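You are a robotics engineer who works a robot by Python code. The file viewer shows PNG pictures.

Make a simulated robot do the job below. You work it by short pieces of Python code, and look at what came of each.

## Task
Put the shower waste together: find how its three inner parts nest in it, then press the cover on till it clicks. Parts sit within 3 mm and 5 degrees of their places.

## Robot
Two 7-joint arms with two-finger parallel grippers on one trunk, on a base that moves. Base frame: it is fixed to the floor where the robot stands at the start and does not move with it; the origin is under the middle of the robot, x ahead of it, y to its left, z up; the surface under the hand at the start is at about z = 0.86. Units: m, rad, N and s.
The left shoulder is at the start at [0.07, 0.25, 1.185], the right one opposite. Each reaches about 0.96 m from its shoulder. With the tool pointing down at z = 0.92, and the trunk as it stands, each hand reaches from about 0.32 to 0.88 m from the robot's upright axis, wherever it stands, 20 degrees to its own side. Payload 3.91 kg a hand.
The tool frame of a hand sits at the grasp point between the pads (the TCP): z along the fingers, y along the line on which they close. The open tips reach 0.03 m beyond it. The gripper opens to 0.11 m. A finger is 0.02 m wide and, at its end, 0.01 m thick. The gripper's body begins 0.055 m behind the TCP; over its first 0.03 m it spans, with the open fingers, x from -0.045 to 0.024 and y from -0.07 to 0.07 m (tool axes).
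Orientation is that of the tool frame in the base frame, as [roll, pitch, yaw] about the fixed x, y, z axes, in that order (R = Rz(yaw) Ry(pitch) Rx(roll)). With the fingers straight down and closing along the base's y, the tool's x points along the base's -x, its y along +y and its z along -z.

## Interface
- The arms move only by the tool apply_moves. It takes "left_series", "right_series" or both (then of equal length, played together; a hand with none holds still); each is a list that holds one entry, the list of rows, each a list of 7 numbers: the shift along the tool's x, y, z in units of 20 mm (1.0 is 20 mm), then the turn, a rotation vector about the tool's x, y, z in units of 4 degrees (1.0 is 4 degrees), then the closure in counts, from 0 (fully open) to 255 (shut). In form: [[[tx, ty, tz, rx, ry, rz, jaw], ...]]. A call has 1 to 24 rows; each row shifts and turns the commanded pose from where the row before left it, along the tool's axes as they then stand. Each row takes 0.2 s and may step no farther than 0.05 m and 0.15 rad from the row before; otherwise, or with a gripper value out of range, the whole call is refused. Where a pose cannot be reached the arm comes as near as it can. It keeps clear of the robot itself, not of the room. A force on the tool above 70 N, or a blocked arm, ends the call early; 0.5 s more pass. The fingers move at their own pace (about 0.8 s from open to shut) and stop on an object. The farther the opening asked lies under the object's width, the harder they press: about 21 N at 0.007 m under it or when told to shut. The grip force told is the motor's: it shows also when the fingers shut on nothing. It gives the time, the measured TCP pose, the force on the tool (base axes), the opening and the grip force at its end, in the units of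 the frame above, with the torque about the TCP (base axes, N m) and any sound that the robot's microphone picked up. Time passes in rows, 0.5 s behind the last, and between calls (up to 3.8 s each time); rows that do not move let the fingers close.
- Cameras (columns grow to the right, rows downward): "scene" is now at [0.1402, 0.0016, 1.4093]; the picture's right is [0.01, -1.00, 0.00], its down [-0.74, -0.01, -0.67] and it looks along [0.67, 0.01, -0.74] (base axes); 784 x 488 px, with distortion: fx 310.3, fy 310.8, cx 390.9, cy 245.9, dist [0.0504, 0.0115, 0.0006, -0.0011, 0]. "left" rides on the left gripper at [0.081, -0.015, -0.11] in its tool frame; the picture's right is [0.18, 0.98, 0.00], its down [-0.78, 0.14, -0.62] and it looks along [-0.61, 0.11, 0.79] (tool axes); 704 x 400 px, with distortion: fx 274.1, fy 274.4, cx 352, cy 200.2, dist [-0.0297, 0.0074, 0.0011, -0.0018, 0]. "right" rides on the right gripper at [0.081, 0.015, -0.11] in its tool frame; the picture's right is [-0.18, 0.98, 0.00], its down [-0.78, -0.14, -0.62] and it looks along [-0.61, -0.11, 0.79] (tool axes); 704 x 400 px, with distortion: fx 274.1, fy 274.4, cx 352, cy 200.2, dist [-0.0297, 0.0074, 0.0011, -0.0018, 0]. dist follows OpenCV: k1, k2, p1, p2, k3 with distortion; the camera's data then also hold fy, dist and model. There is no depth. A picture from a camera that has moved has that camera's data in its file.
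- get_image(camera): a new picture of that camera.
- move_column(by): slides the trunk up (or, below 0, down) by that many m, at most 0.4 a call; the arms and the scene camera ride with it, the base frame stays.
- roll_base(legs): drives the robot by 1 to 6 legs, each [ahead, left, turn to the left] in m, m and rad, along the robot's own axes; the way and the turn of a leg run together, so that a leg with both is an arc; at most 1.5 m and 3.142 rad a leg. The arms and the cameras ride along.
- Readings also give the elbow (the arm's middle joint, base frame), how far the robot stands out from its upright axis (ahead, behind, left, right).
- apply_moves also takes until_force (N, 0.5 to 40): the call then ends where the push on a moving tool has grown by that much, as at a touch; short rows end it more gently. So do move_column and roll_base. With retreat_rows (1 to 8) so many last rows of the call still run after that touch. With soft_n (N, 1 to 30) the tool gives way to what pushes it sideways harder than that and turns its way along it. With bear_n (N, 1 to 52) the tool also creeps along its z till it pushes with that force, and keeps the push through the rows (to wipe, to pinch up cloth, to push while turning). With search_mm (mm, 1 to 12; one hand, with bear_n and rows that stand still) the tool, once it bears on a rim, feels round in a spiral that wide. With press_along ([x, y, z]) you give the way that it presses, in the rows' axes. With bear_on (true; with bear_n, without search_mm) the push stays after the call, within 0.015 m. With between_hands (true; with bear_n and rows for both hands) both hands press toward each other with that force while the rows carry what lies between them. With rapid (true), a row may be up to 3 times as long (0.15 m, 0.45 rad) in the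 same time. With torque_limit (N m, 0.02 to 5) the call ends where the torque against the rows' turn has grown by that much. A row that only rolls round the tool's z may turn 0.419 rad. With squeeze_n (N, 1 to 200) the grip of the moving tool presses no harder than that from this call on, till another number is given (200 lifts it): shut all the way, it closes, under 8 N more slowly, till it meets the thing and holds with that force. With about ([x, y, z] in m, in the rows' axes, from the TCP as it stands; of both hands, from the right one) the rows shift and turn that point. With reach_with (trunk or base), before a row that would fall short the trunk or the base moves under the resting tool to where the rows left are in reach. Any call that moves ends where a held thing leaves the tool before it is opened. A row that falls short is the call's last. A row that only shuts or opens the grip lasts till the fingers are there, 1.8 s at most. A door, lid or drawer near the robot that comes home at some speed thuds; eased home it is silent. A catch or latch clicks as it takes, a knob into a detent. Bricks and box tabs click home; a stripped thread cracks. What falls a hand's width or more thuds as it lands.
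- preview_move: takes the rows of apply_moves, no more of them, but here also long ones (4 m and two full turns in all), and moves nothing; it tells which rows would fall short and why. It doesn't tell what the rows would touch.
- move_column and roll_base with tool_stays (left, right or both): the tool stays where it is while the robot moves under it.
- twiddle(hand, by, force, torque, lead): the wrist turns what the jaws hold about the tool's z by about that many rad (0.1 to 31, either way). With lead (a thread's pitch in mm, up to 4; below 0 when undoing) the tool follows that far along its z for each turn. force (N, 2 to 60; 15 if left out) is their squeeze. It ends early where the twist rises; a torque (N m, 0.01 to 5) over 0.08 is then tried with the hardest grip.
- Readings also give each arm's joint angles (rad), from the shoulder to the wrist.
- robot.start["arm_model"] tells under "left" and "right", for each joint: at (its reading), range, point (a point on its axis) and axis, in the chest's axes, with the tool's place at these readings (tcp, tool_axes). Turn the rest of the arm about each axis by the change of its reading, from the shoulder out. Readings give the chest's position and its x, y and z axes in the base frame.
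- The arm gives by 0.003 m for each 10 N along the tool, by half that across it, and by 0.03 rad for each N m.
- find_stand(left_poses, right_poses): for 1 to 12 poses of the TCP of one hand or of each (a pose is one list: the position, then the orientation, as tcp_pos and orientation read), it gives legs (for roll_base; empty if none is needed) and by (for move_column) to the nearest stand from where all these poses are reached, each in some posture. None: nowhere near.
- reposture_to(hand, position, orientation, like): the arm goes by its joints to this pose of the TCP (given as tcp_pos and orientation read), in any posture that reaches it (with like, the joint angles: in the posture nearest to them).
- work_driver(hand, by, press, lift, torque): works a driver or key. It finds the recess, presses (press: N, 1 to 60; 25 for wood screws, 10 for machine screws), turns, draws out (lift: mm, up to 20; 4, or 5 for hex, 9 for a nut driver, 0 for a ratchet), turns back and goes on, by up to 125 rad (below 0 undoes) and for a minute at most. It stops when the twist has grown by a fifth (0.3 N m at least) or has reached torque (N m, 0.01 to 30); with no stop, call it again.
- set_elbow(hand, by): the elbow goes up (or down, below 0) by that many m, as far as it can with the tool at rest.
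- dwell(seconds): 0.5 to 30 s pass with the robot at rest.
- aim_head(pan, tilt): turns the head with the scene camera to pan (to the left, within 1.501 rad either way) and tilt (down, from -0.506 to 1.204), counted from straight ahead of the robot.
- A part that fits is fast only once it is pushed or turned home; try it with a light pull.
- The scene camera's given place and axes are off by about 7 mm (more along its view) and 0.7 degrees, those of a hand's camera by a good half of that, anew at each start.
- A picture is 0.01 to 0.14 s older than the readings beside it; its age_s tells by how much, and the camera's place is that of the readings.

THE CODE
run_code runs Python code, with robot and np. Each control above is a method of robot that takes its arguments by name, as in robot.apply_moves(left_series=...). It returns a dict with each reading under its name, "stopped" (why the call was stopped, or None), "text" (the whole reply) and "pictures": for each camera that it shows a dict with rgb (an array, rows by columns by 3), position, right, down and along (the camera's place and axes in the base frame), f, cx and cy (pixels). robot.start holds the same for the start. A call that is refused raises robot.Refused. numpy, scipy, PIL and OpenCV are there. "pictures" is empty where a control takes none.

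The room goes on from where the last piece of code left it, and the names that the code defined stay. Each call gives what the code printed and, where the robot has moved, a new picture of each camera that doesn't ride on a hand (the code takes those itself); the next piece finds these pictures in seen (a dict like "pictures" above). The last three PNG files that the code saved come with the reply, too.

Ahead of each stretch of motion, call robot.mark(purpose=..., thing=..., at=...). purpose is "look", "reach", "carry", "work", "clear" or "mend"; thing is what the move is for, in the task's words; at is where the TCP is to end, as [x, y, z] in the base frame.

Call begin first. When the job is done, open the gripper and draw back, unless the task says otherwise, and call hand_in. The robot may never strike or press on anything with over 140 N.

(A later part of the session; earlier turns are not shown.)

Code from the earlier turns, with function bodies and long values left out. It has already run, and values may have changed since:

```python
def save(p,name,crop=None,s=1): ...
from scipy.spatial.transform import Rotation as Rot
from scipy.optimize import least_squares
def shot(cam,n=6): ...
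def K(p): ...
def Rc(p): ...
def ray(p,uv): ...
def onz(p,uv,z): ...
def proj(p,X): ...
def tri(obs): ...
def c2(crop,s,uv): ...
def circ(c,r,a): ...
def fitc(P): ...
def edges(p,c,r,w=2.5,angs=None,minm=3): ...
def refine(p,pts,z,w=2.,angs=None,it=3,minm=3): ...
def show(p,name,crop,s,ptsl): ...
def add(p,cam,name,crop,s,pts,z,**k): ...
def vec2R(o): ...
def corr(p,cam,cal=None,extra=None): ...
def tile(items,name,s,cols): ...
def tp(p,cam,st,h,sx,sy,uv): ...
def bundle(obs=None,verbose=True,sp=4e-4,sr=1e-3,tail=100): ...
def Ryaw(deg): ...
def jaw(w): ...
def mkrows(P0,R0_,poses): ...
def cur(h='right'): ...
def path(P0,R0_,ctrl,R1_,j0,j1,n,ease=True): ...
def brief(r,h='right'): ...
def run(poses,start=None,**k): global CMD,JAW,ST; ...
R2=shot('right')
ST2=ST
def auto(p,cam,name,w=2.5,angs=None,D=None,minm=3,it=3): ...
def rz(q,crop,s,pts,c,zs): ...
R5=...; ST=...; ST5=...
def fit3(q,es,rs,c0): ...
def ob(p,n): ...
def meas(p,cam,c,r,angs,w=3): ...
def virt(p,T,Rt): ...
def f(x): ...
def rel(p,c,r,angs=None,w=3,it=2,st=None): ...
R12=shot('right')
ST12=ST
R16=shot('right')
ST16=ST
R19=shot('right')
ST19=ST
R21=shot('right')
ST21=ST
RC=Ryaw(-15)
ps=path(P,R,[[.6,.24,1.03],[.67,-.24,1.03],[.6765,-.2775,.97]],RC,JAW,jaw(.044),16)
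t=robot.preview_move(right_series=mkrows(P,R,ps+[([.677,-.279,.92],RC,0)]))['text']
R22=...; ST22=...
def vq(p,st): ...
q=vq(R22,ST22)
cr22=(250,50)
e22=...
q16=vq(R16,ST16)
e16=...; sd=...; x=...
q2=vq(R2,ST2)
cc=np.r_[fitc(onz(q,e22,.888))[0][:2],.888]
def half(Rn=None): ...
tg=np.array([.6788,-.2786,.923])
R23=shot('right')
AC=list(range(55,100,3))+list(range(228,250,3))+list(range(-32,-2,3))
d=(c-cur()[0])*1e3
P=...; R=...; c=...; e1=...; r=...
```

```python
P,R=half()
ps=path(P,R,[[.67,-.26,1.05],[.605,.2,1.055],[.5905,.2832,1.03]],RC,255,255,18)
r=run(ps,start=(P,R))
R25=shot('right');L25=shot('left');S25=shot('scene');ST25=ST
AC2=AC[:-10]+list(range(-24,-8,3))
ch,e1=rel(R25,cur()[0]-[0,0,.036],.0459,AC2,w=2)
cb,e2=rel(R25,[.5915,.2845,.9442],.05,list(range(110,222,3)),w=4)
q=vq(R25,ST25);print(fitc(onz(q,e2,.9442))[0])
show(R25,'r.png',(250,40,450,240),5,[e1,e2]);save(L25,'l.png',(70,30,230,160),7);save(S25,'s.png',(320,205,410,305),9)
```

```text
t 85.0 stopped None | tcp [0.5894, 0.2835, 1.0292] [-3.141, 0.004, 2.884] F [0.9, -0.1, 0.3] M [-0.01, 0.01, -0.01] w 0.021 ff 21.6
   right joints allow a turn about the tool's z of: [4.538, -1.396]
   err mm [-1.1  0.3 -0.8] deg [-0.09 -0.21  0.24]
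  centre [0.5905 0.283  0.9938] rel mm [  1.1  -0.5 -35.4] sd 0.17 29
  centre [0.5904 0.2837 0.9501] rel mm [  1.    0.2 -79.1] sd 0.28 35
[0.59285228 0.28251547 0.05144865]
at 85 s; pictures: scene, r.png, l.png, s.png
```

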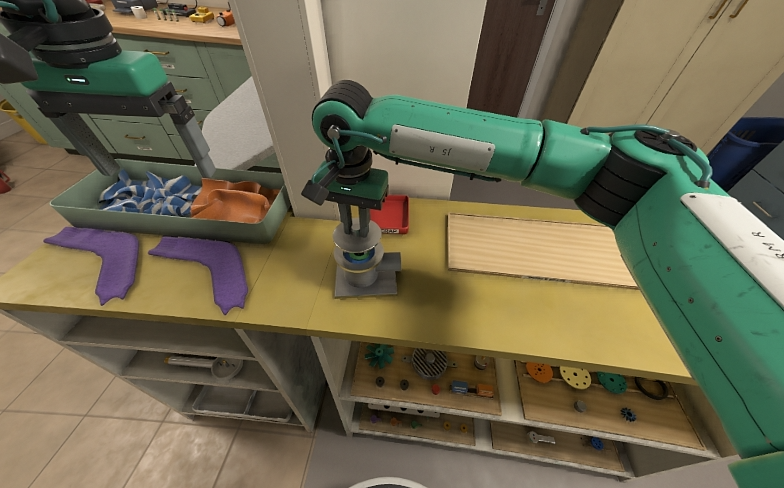

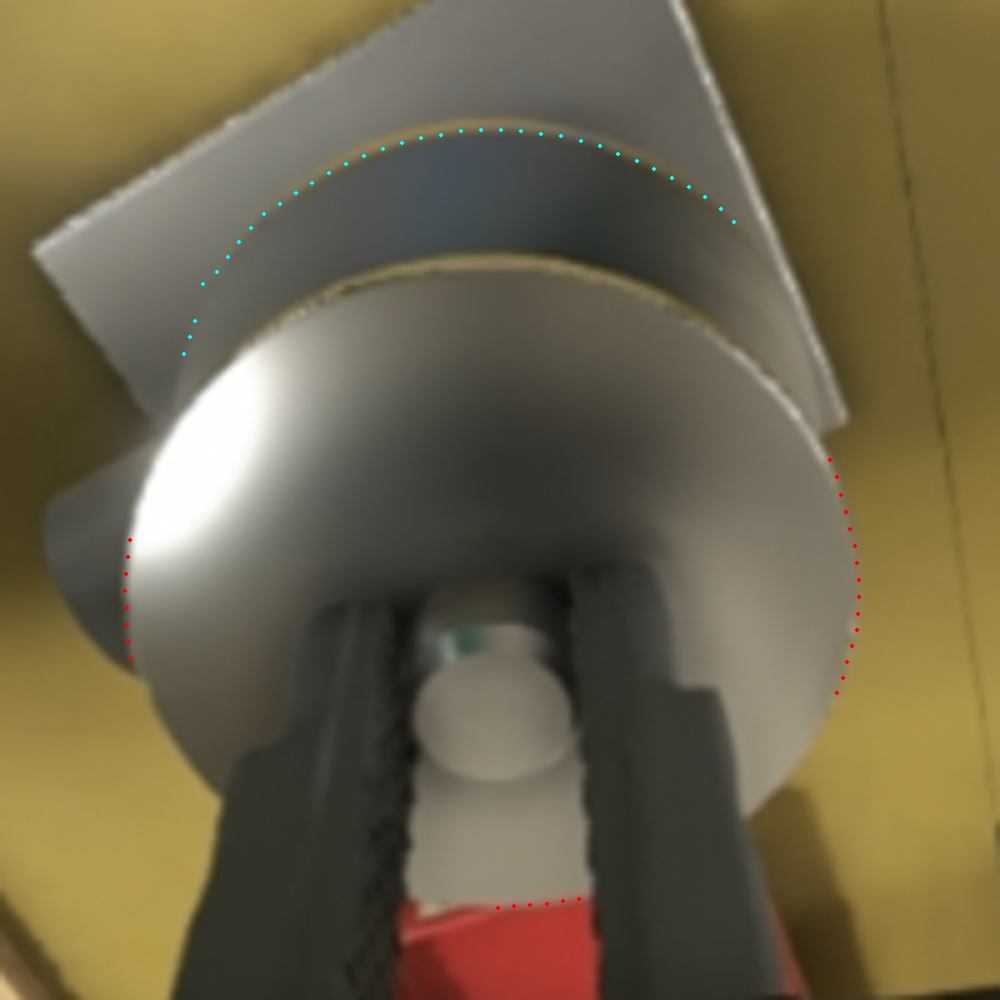

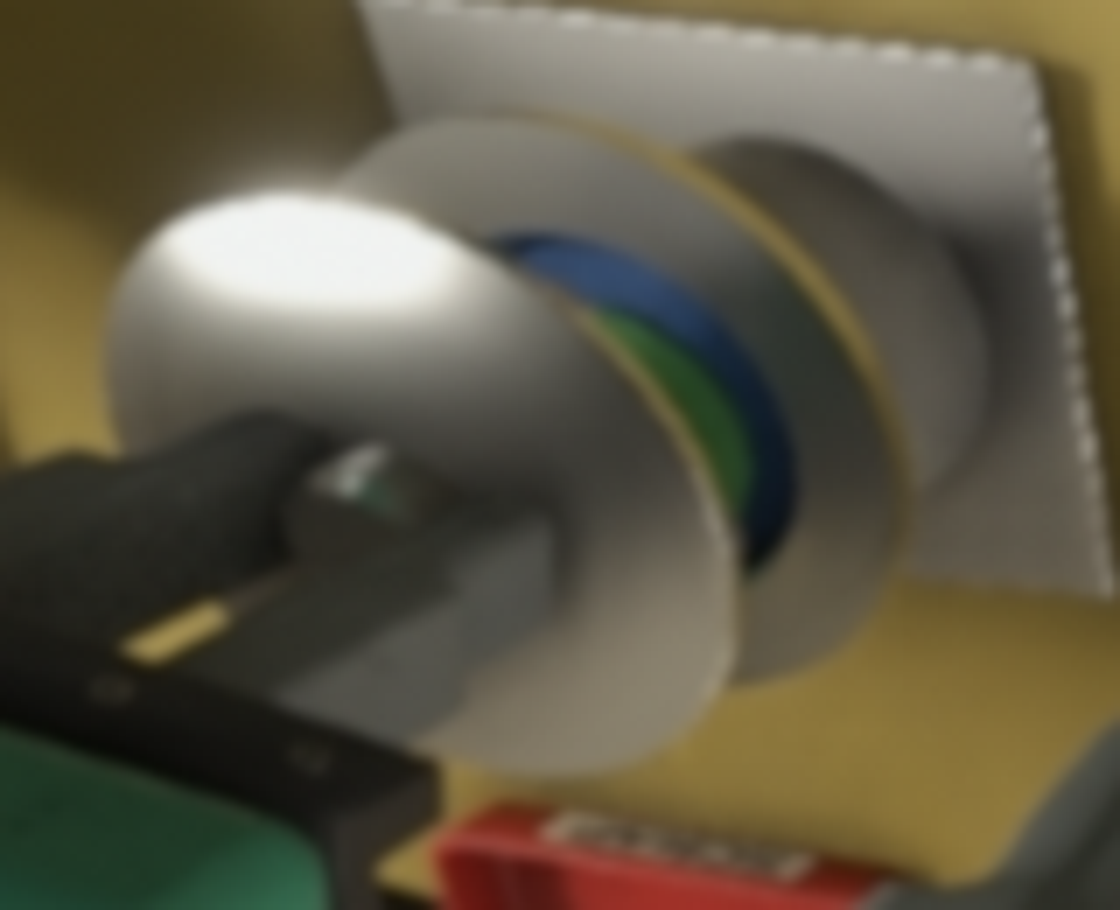

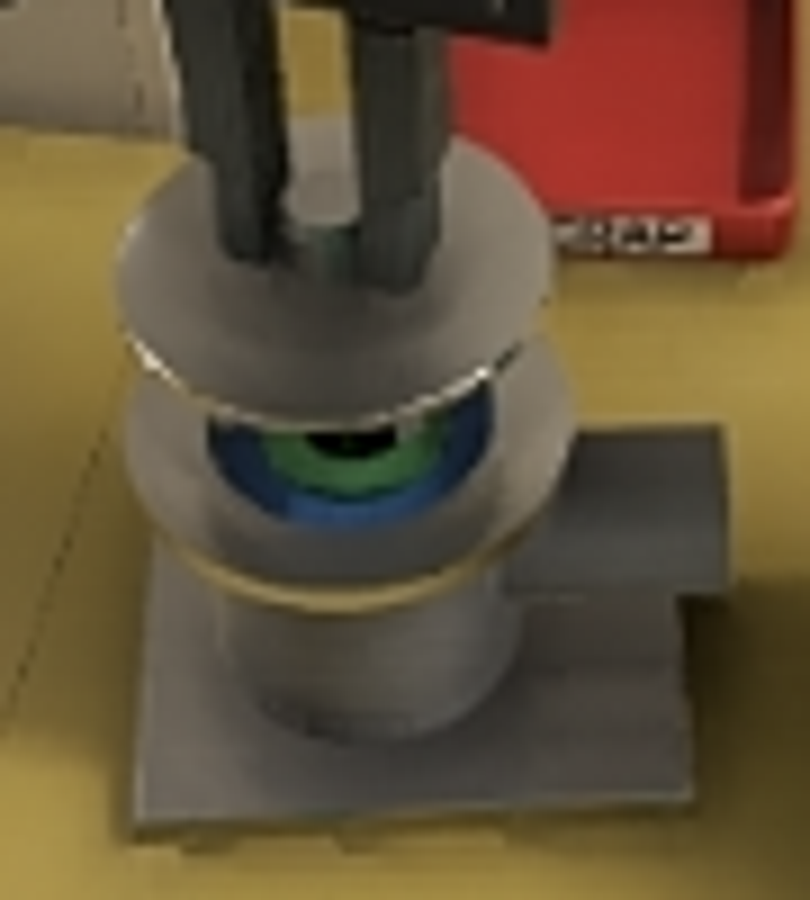

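```python
def fit2(q,e,z,r,c0):
    P=onz(q,e,z)[:,:2];return least_squares(lambda x:np.hypot(*(P-x).T)-r,c0[:2],x_scale=1e-3,loss='soft_l1',f_scale=2e-4).x
def arc(p,st,a0,c0=(.5915,.2843,.9444)):
    q=vq(p,st);c=np.array(c0)
    for w in(4,2):
        e=edges(q,c,.05,w,np.arange(a0-33,a0+34,3));c[:2]=fit2(q,e,c[2],.05,c)
    return c
# plate corner offsets from earlier pictures
for p,st,crop,s,uv,an in((R5,ST5,(230,30),5,(153,173),list(range(55,125,3))+list(range(240,310,3))),(R12,ST12,(250,50),6,(55,85),list(range(85,125,3))+list(range(240,290,3))),(R19,ST19,(250,50),6,(20,85),list(range(60,125,3))+list(range(240,310,3))),(R21,ST21,(250,50),6,(3,112),list(range(80,125,3))+list(range(240,295,3)))):
    c,_=rel(p,[.5915,.2843,.9444],.05,an+list(range(150,212,4)),w=4,st=st)
    print('   corner',np.round((onz(vq(p,st),[c2(crop,s,uv)],c[2]-.074)-c)*1e3,1),'arc bias',np.round((arc(p,st,180,c)-c)*1e3,1))
c=arc(R25,ST25,160);print('arc',c,np.round((c-cur()[0])*1e3,1))
print('corner now',np.round((onz(vq(R25,ST25),[c2((250,40),5,(31,248))],c[2]-.074)-c)*1e3,1))
# left camera: cover against body
ql=corr(L25,'left');eb=edges(ql,[.5917,.282,.9453],.05,2,list(range(35,65,4))+list(range(195,225,4))+list(range(100,170,5)));bl=fit2(ql,eb,.9453,.05,np.array([.5917,.282]))
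x,ec,sd=refine(ql,[c2((70,30),7,u) for u in[(105,370),(150,240),(570,778),(690,735),(450,758)]],.9947,w=1.5,angs=list(range(0,60,4))+list(range(220,270,4)))
print('left',bl,x,np.round((x[:2]-bl)*1e3,1))
```

```text
centre [0.5923 0.2841 0.9454] rel mm [  2.4   0.7 -88.8] sd 0.33 60
   corner [-49.5 -76.7 -74. ] arc bias [ 0.1 -0.2  0. ]
  centre [0.5921 0.2845 0.9441] rel mm [  1.7  -0.  -89.2] sd 0.18 45
   corner [-50.1 -77.  -74. ] arc bias [ 0.  -0.3  0. ]
  centre [0.593  0.284  0.9451] rel mm [ -0.2  -1.4 -76.8] sd 0.22 61
   corner [-50.2 -76.8 -74. ] arc bias [ 0.1 -0.1  0. ]
  centre [0.5919 0.2848 0.9444] rel mm [  0.3   0.3 -61.8] sd 0.24 47
   corner [-49.9 -76.6 -74. ] arc bias [ 0.  -0.1  0. ]
arc [0.59138534 0.28291063 0.9444    ] [  2.   -0.6 -84.8]
corner now [-50.  -76.5 -74. ]
left [0.59228988 0.28137905] [0.5913926  0.28123592 0.04621809] [-0.9 -0.1]
at 85 s; pictures: none, as the robot has not moved
```

```python
P,R=half();B=P[:2]+[.0007,0]
zs=P[2]-np.r_[np.arange(.005,.0251,.005),np.arange(.0275,.0451,.0025)]
r=run([([*B,z],RC,255) for z in zs],start=(P,R),until_force=6)
R26=shot('right');L26=shot('left');S26=shot('scene');ST26=ST
ch,e1=rel(R26,cur()[0]-[0,0,.036],.0459,AC2,w=2)
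c=arc(R26,ST26,160);print('arc',c,np.round((c-cur()[0])*1e3,1))
show(R26,'r.png',(250,40,450,240),5,[e1]);save(L26,'l.png',(70,30,230,160),7);save(S26,'s.png',(320,205,410,305),9)
```

```text
t 87.9 stopped stopped in row 12 (right hand): the force on the tool changed by as much as was asked; the commanded pose now lies on the row's line, as far along as the tool got | tcp [0.5914, 0.2847, 0.9934] [3.137, 0.005, 2.883] F [1.9, 1.9, -3.0] M [-0.01, 0.01, -0.03] w 0.021 ff 21.3
   right joints allow a turn about the tool's z of: [4.538, -1.396]
   heard: snap
   stopped in row 12 (right hand): the force on the tool changed by as much as was asked; the commanded pose now lies on the row's line, as far along as the tool got
   err mm [1.3 1.2 9.2] deg [ 0.18 -0.34  0.18]
  centre [0.5925 0.2844 0.9579] rel mm [  1.1  -0.3 -35.5] sd 0.15 29
arc [0.59224889 0.28453952 0.9444    ] [  0.8  -0.2 -49. ]
at 88 s; pictures: scene, r.png, l.png, s.png
```

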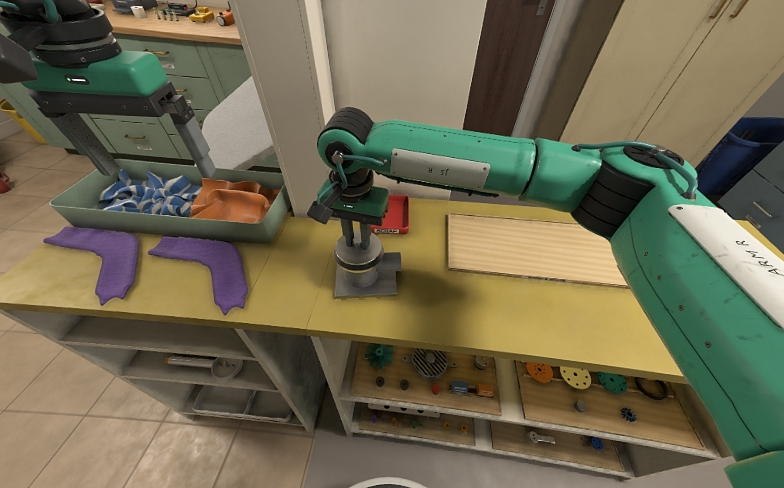

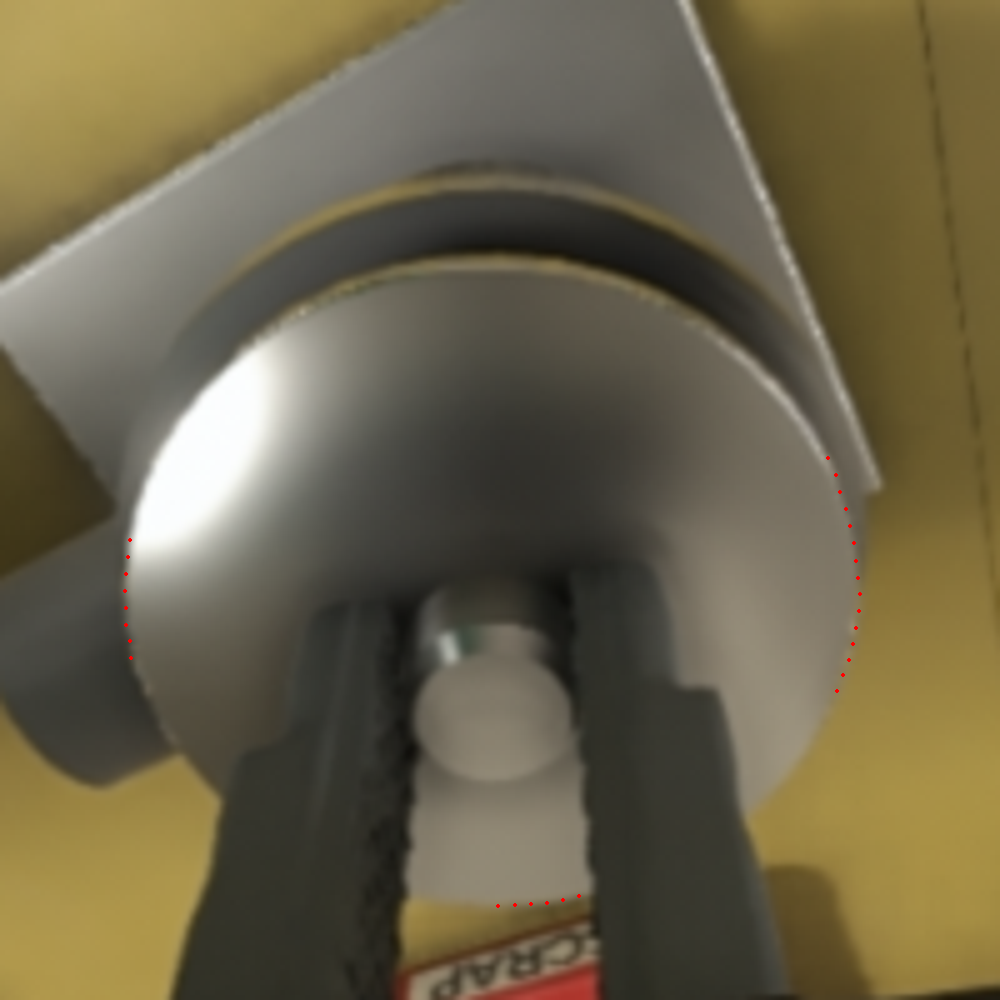

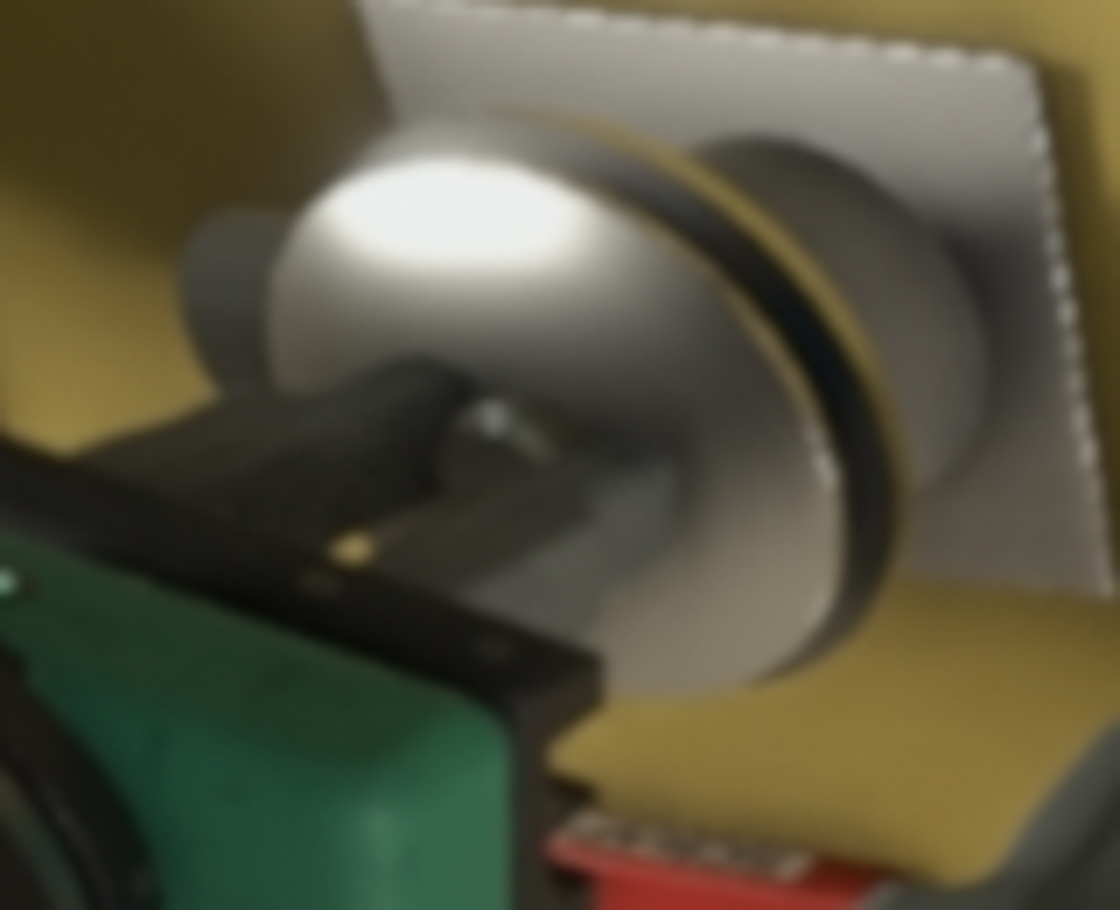

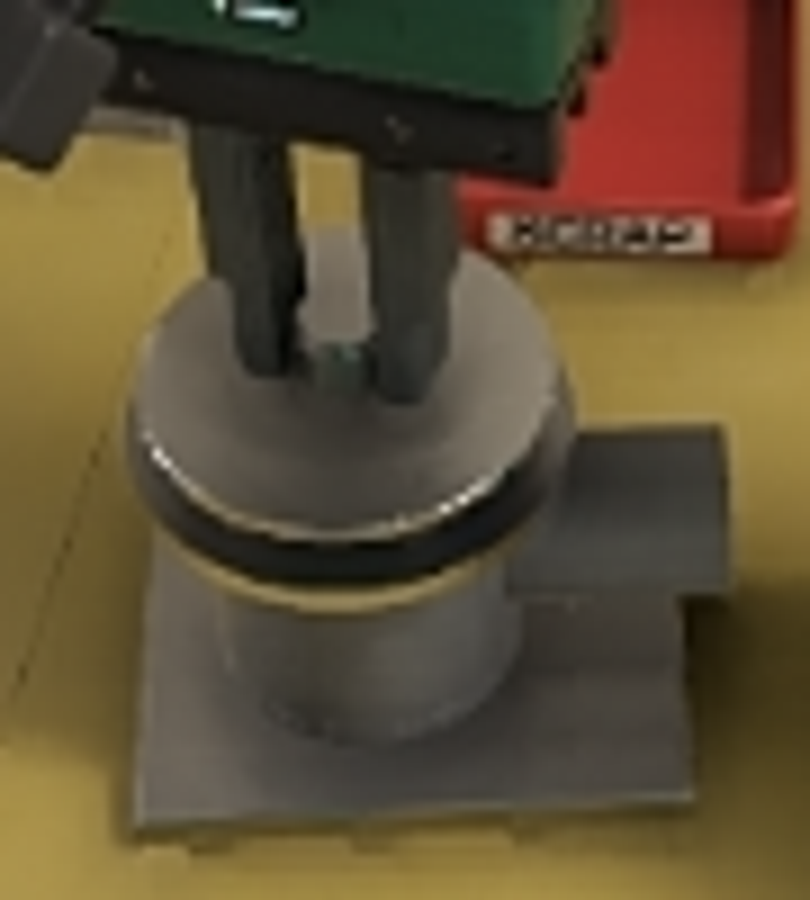

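```python
P,R=cur();robot.mark(purpose='work',thing='cover: press home and check with a light pull',at=[float(P[0]),float(P[1]),0.991])
r=run([(P-[0,0,.0015*i],R,255) for i in range(1,7)]+[(P-[0,0,.009],R,255)]*2,until_force=22)
R27=shot('right');L27=shot('left');ST27=ST
ch,e1=rel(R27,cur()[0]-[0,0,.035],.0459,AC2,w=2)
c=arc(R27,ST27,160);print('arc',c,np.round((c-cur()[0])*1e3,1))
def lcov(p):
    ql=corr(L26,'left');ql['rgb']=p['rgb'];ql.pop('_sm',None)
    eb=edges(ql,[.5917,.282,.9453],.05,2,list(range(90,180,5)));bl=fit2(ql,eb,.9453,.05,np.array([.5917,.282]))
    ec=edges(ql,[.5917,.282,.958],.046,2,list(range(25,55,3))+list(range(222,258,3)))
    return [np.round((fit2(ql,ec,z,.046,bl)-bl)*1e3,1) for z in(.956,.958)]
print(lcov(L26),lcov(L27))
show(R27,'r.png',(250,40,450,240),5,[e1])
```

```text
t 89.6 stopped None | tcp [0.5915, 0.2846, 0.9934] [3.135, 0.0, 2.884] F [2.3, 1.9, 17.2] M [-0.04, -0.04, 0.04] w 0.021 ff 21.3
   left_mean force: [-0.55, 0.03, -0.31]
   right_mean force: [2.15, 2.51, 17.31]
   right joints allow a turn about the tool's z of: [4.538, -1.396]
   err mm [ 0.1 -0.1  9. ] deg [0.18 0.25 0.06]
  centre [0.5925 0.2845 0.9579] rel mm [  1.   -0.1 -35.5] sd 0.15 29
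arc [0.59219074 0.28450815 0.9444    ] [  0.7  -0.1 -49. ]
[array([ 1.8, -3.1]), array([ 0.6, -1.2])] [array([ 1.7, -2.8]), array([ 0.5, -0.9])]
at 90 s; pictures: scene, r.png
```

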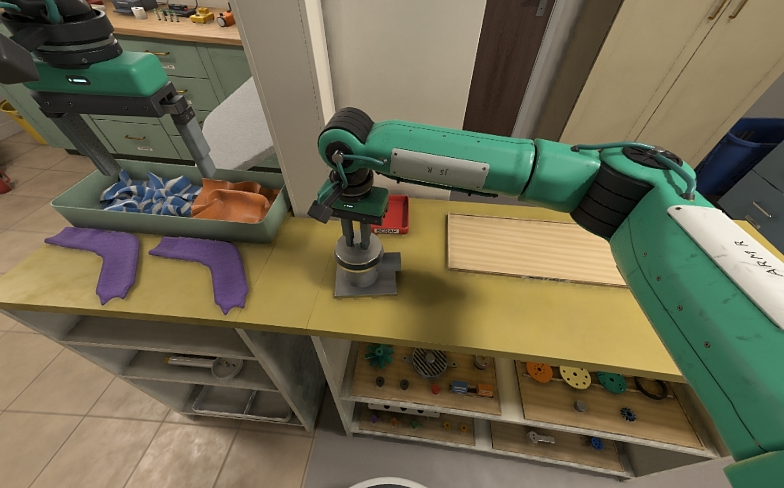

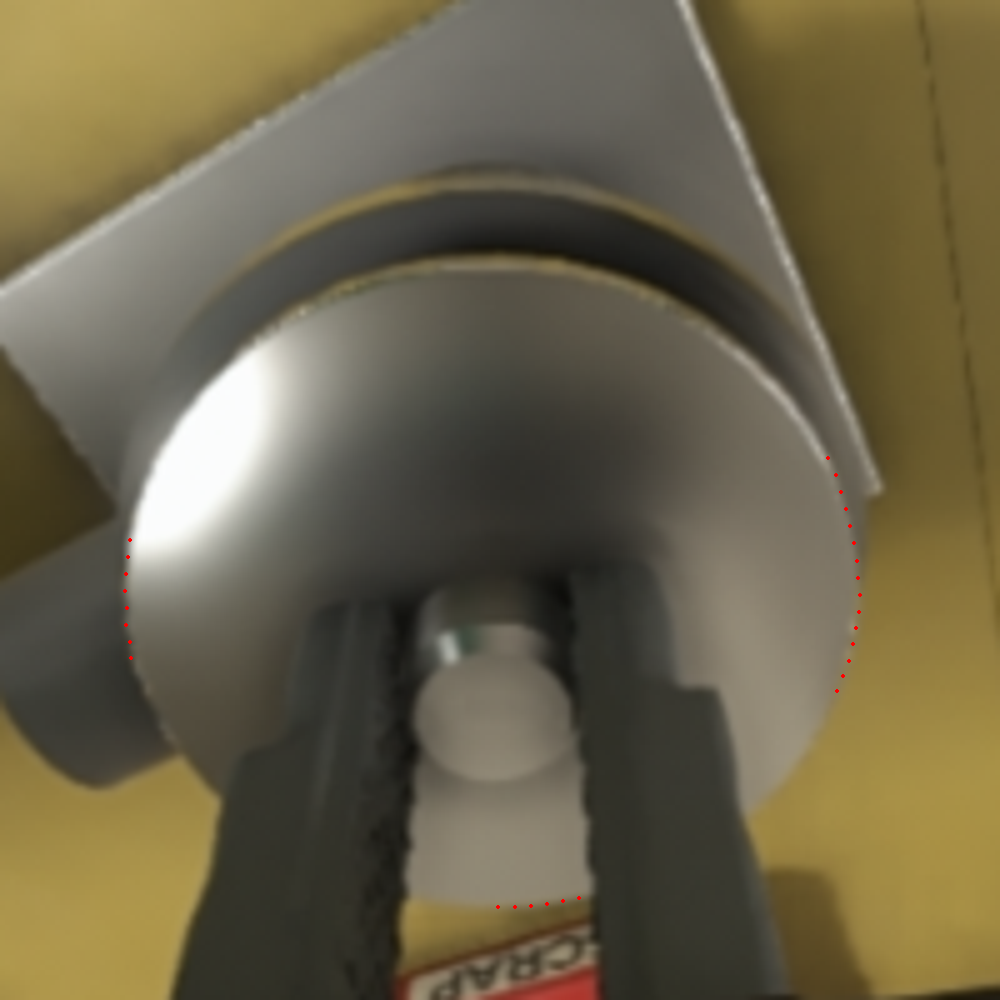

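```python
P,R=cur()
r=run([(P+[0,0,.002],R,255)]*3)
Fz=r['right_wrist_force'][2]
if Fz>0:
    up=min((Fz+4.0)/2250,.008);print('up',up)
    P,R=cur();r=run([(P+[0,0,up*i/3],R,255) for i in(1,2,3,3,3)])
R28=shot('right');L28=shot('left')
ch,e1=rel(R28,cur()[0]-[0,0,.035],.0459,AC2,w=2)
c=arc(R28,ST,160);print('arc',c,np.round((c-cur()[0])*1e3,1));print(lcov(L28))
show(R28,'r.png',(250,40,450,240),5,[e1])
```

```text
t 90.3 stopped None | tcp [0.5915, 0.2846, 0.9934] [3.135, 0.0, 2.884] F [1.0, 1.6, 12.9] M [-0.01, -0.07, 0.04] w 0.021 ff 21.1
   left_mean force: [-0.34, 0.19, 0.13]
   right_mean force: [1.49, 2.39, 12.34]
   right joints allow a turn about the tool's z of: [4.538, -1.396]
   err mm [ 0.  0. -2.] deg [0. 0. 0.]
up 0.007511111111111111
t 91.4 stopped None | tcp [0.5915, 0.2846, 0.9934] [3.136, 0.0, 2.884] F [2.2, 3.5, -5.4] M [0.09, -0.14, 0.02] w 0.021 ff 21.2
   left_mean force: [-0.3, 0.0, 0.15]
   right_mean force: [2.14, 3.17, -3.17]
   right joints allow a turn about the tool's z of: [4.538, -1.396]
   err mm [ 0.   0.  -7.5] deg [-0.06  0.01  0.  ]
  centre [0.5925 0.2844 0.9579] rel mm [  1.   -0.2 -35.5] sd 0.15 29
arc [0.59218672 0.28447236 0.9444    ] [  0.7  -0.1 -49. ]
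[array([ 1.6, -2.9]), array([ 0.5, -1.1])]
at 91 s; pictures: scene, r.png
```

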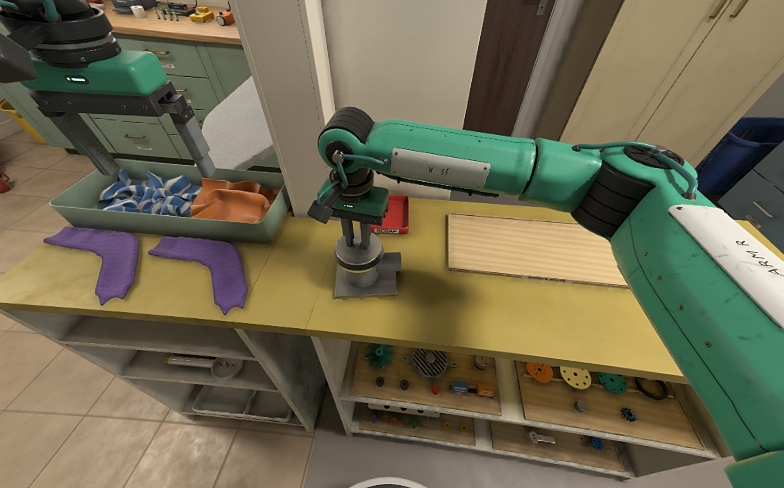

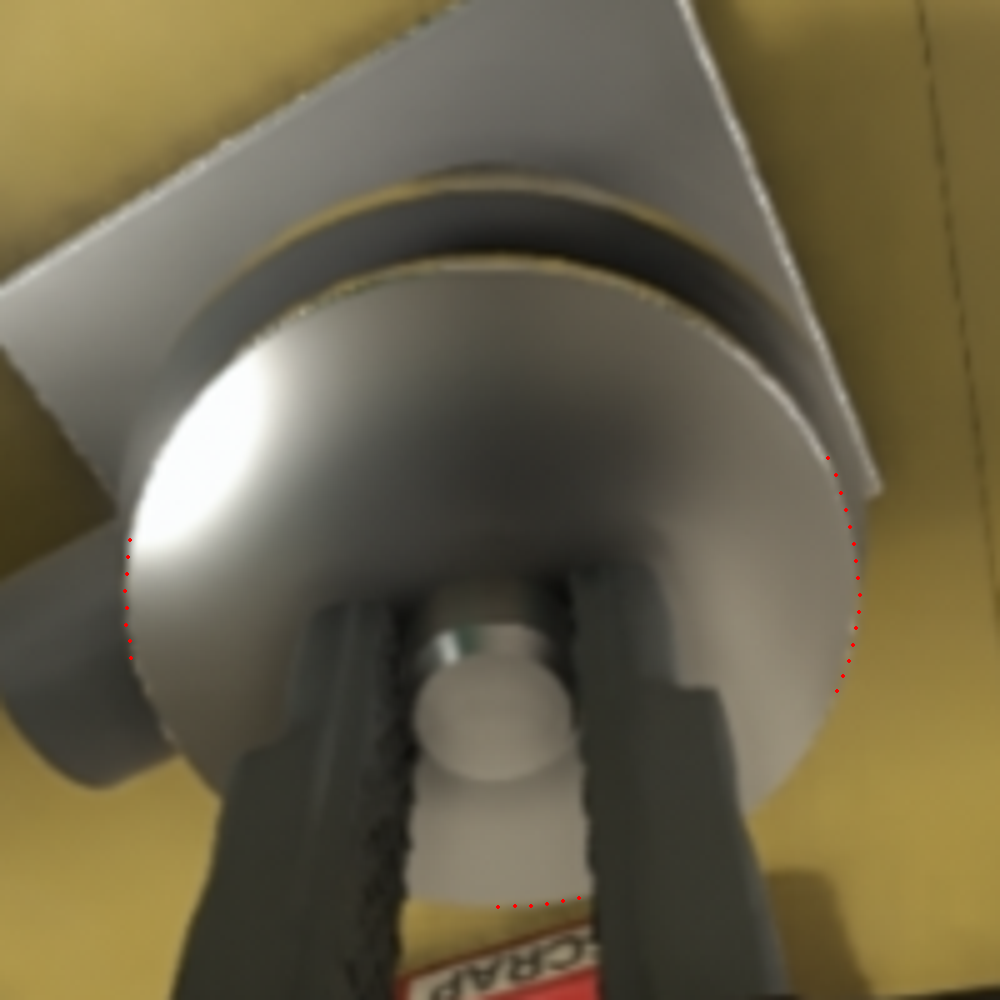

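```python
P,R=cur();end=[.55,.15,1.10]
robot.mark(purpose='clear',thing='cover',at=end)
j=jaw(.045)
r=run([(P,R,j)]+path(P,R,[P+[0,0,.08],end],R,j,jaw(.08),8))
S29=shot('scene');L29=shot('left');R29=shot('right')
print(lcov(L29))
save(S29,'s.png',(310,205,420,305),9);save(L29,'l.png',(70,20,240,160),6);save(R29,'r.png',None,2)
```

```text
t 94.7 stopped None | tcp [0.5488, 0.1477, 1.102] [3.135, 0.002, 2.88] F [-0.8, 0.6, 0.0] M [0.02, -0.01, -0.04] w 0.0789 ff 0.0
   right joints allow a turn about the tool's z of: [4.538, -1.396]
   err mm [-1.2 -2.3  2. ] deg [ 0.03 -0.13 -0.23]
[array([ 2., -3.]), array([ 0.8, -1.2])]
at 95 s; pictures: scene, s.png, l.png, r.png
```

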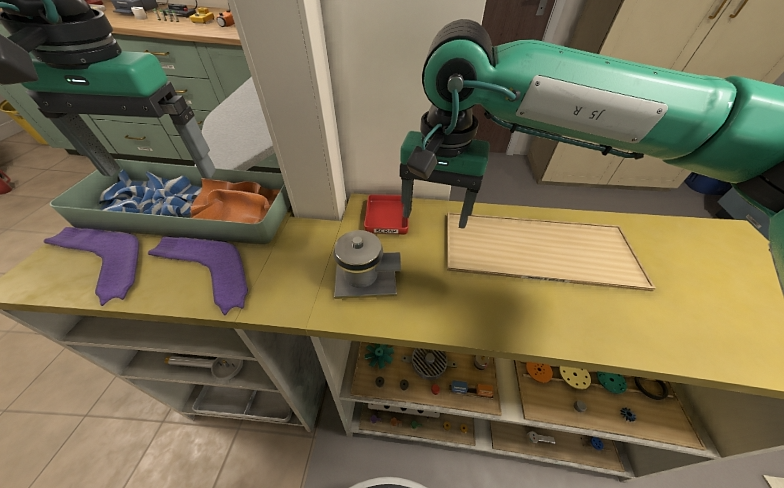

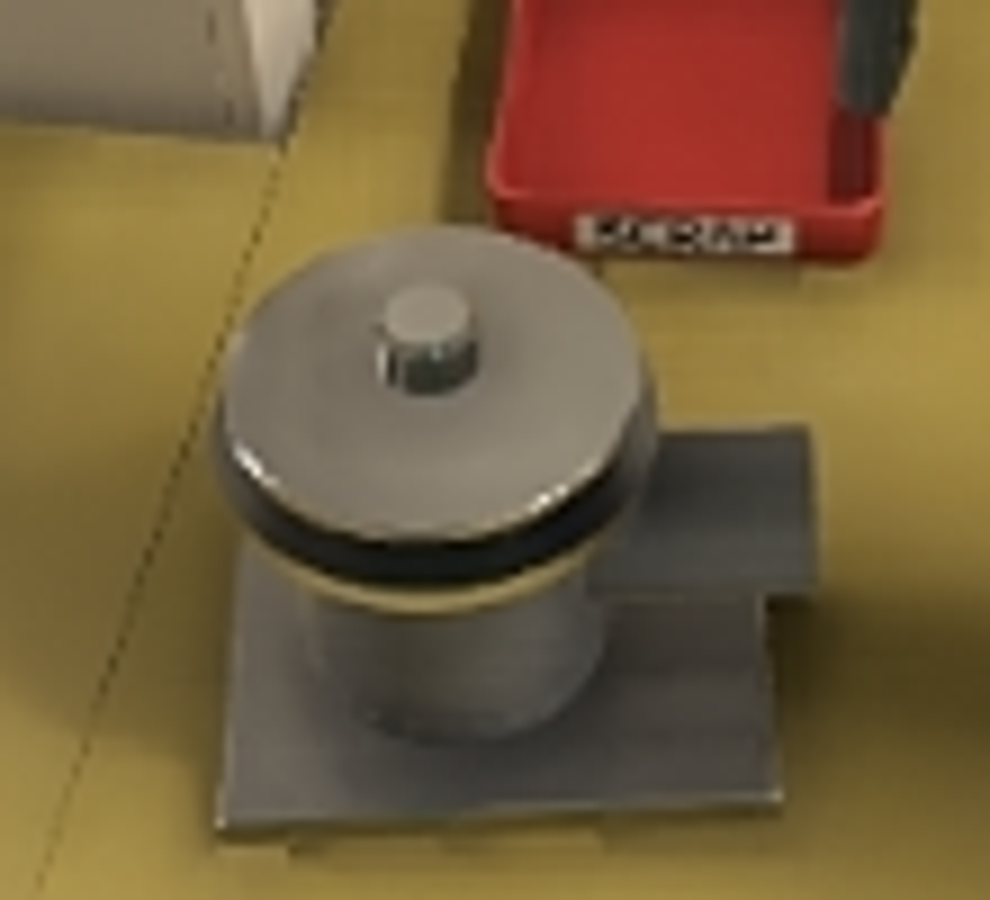

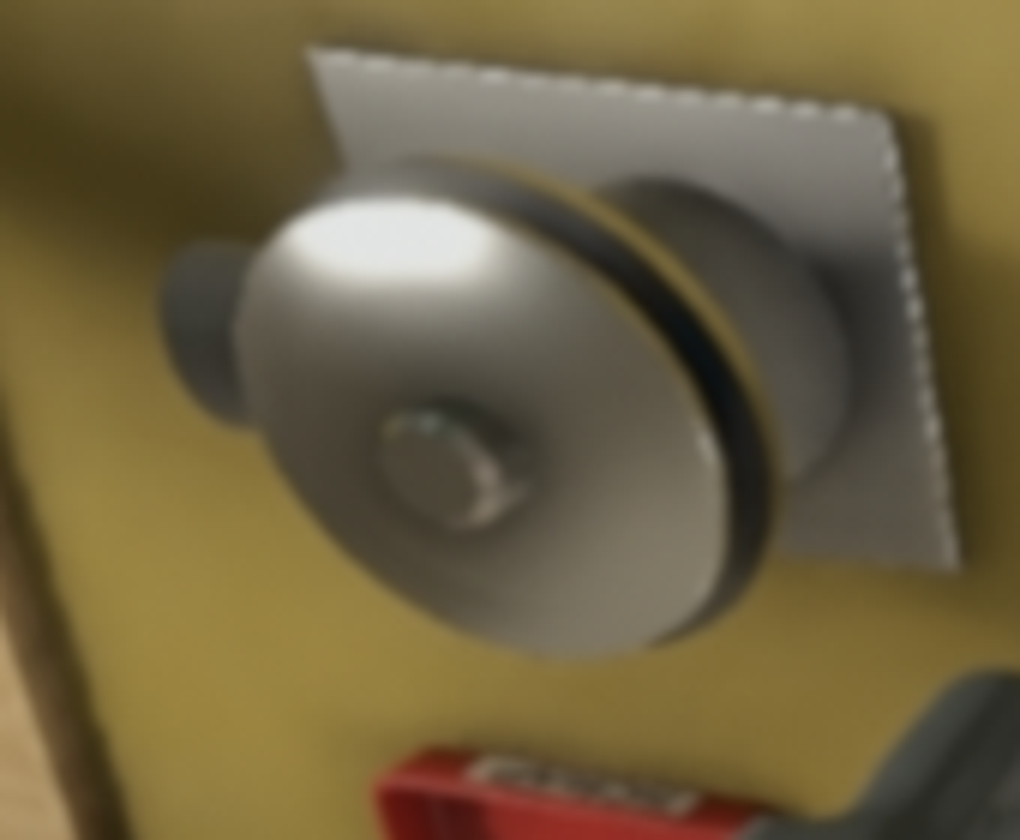

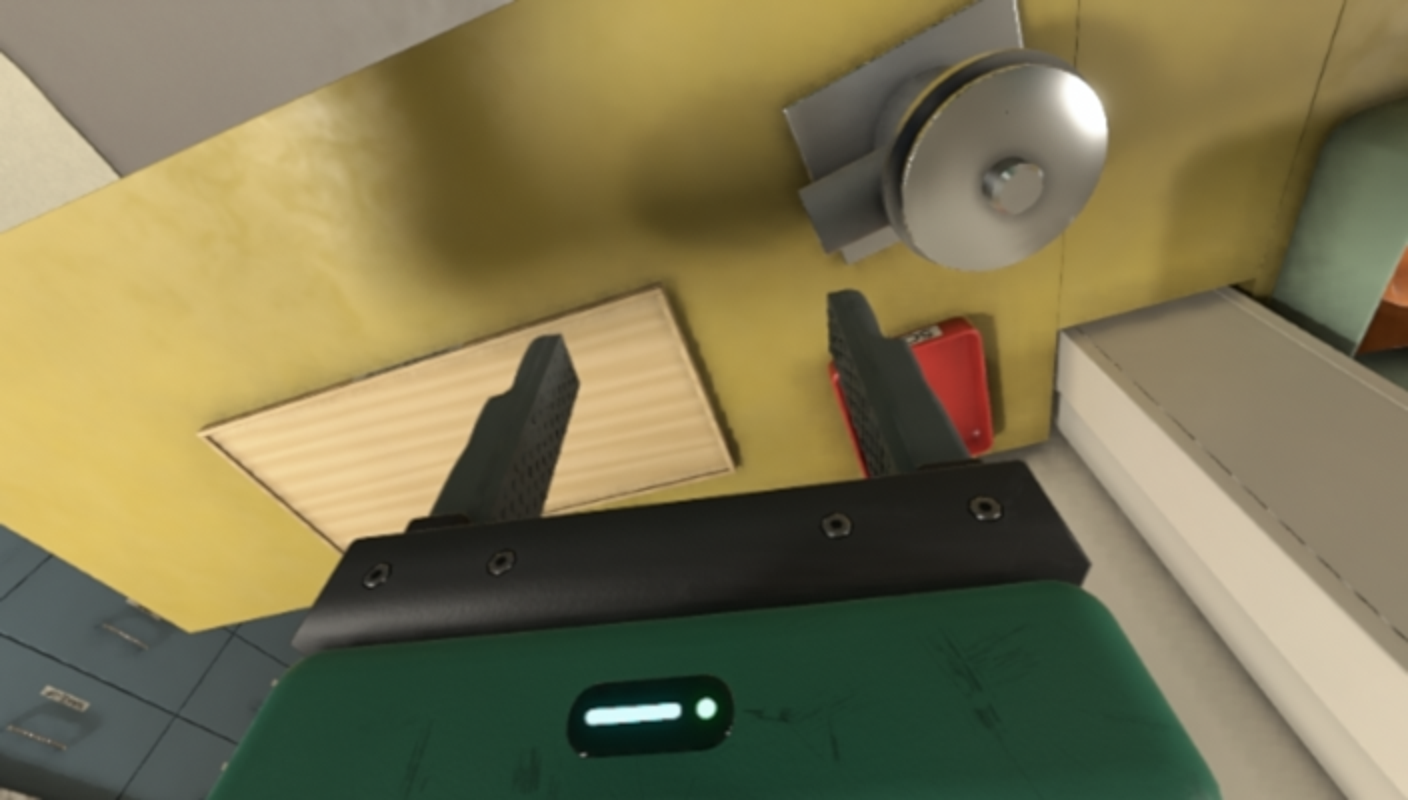

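Request:
hand_in()

```text
Handed in.
```

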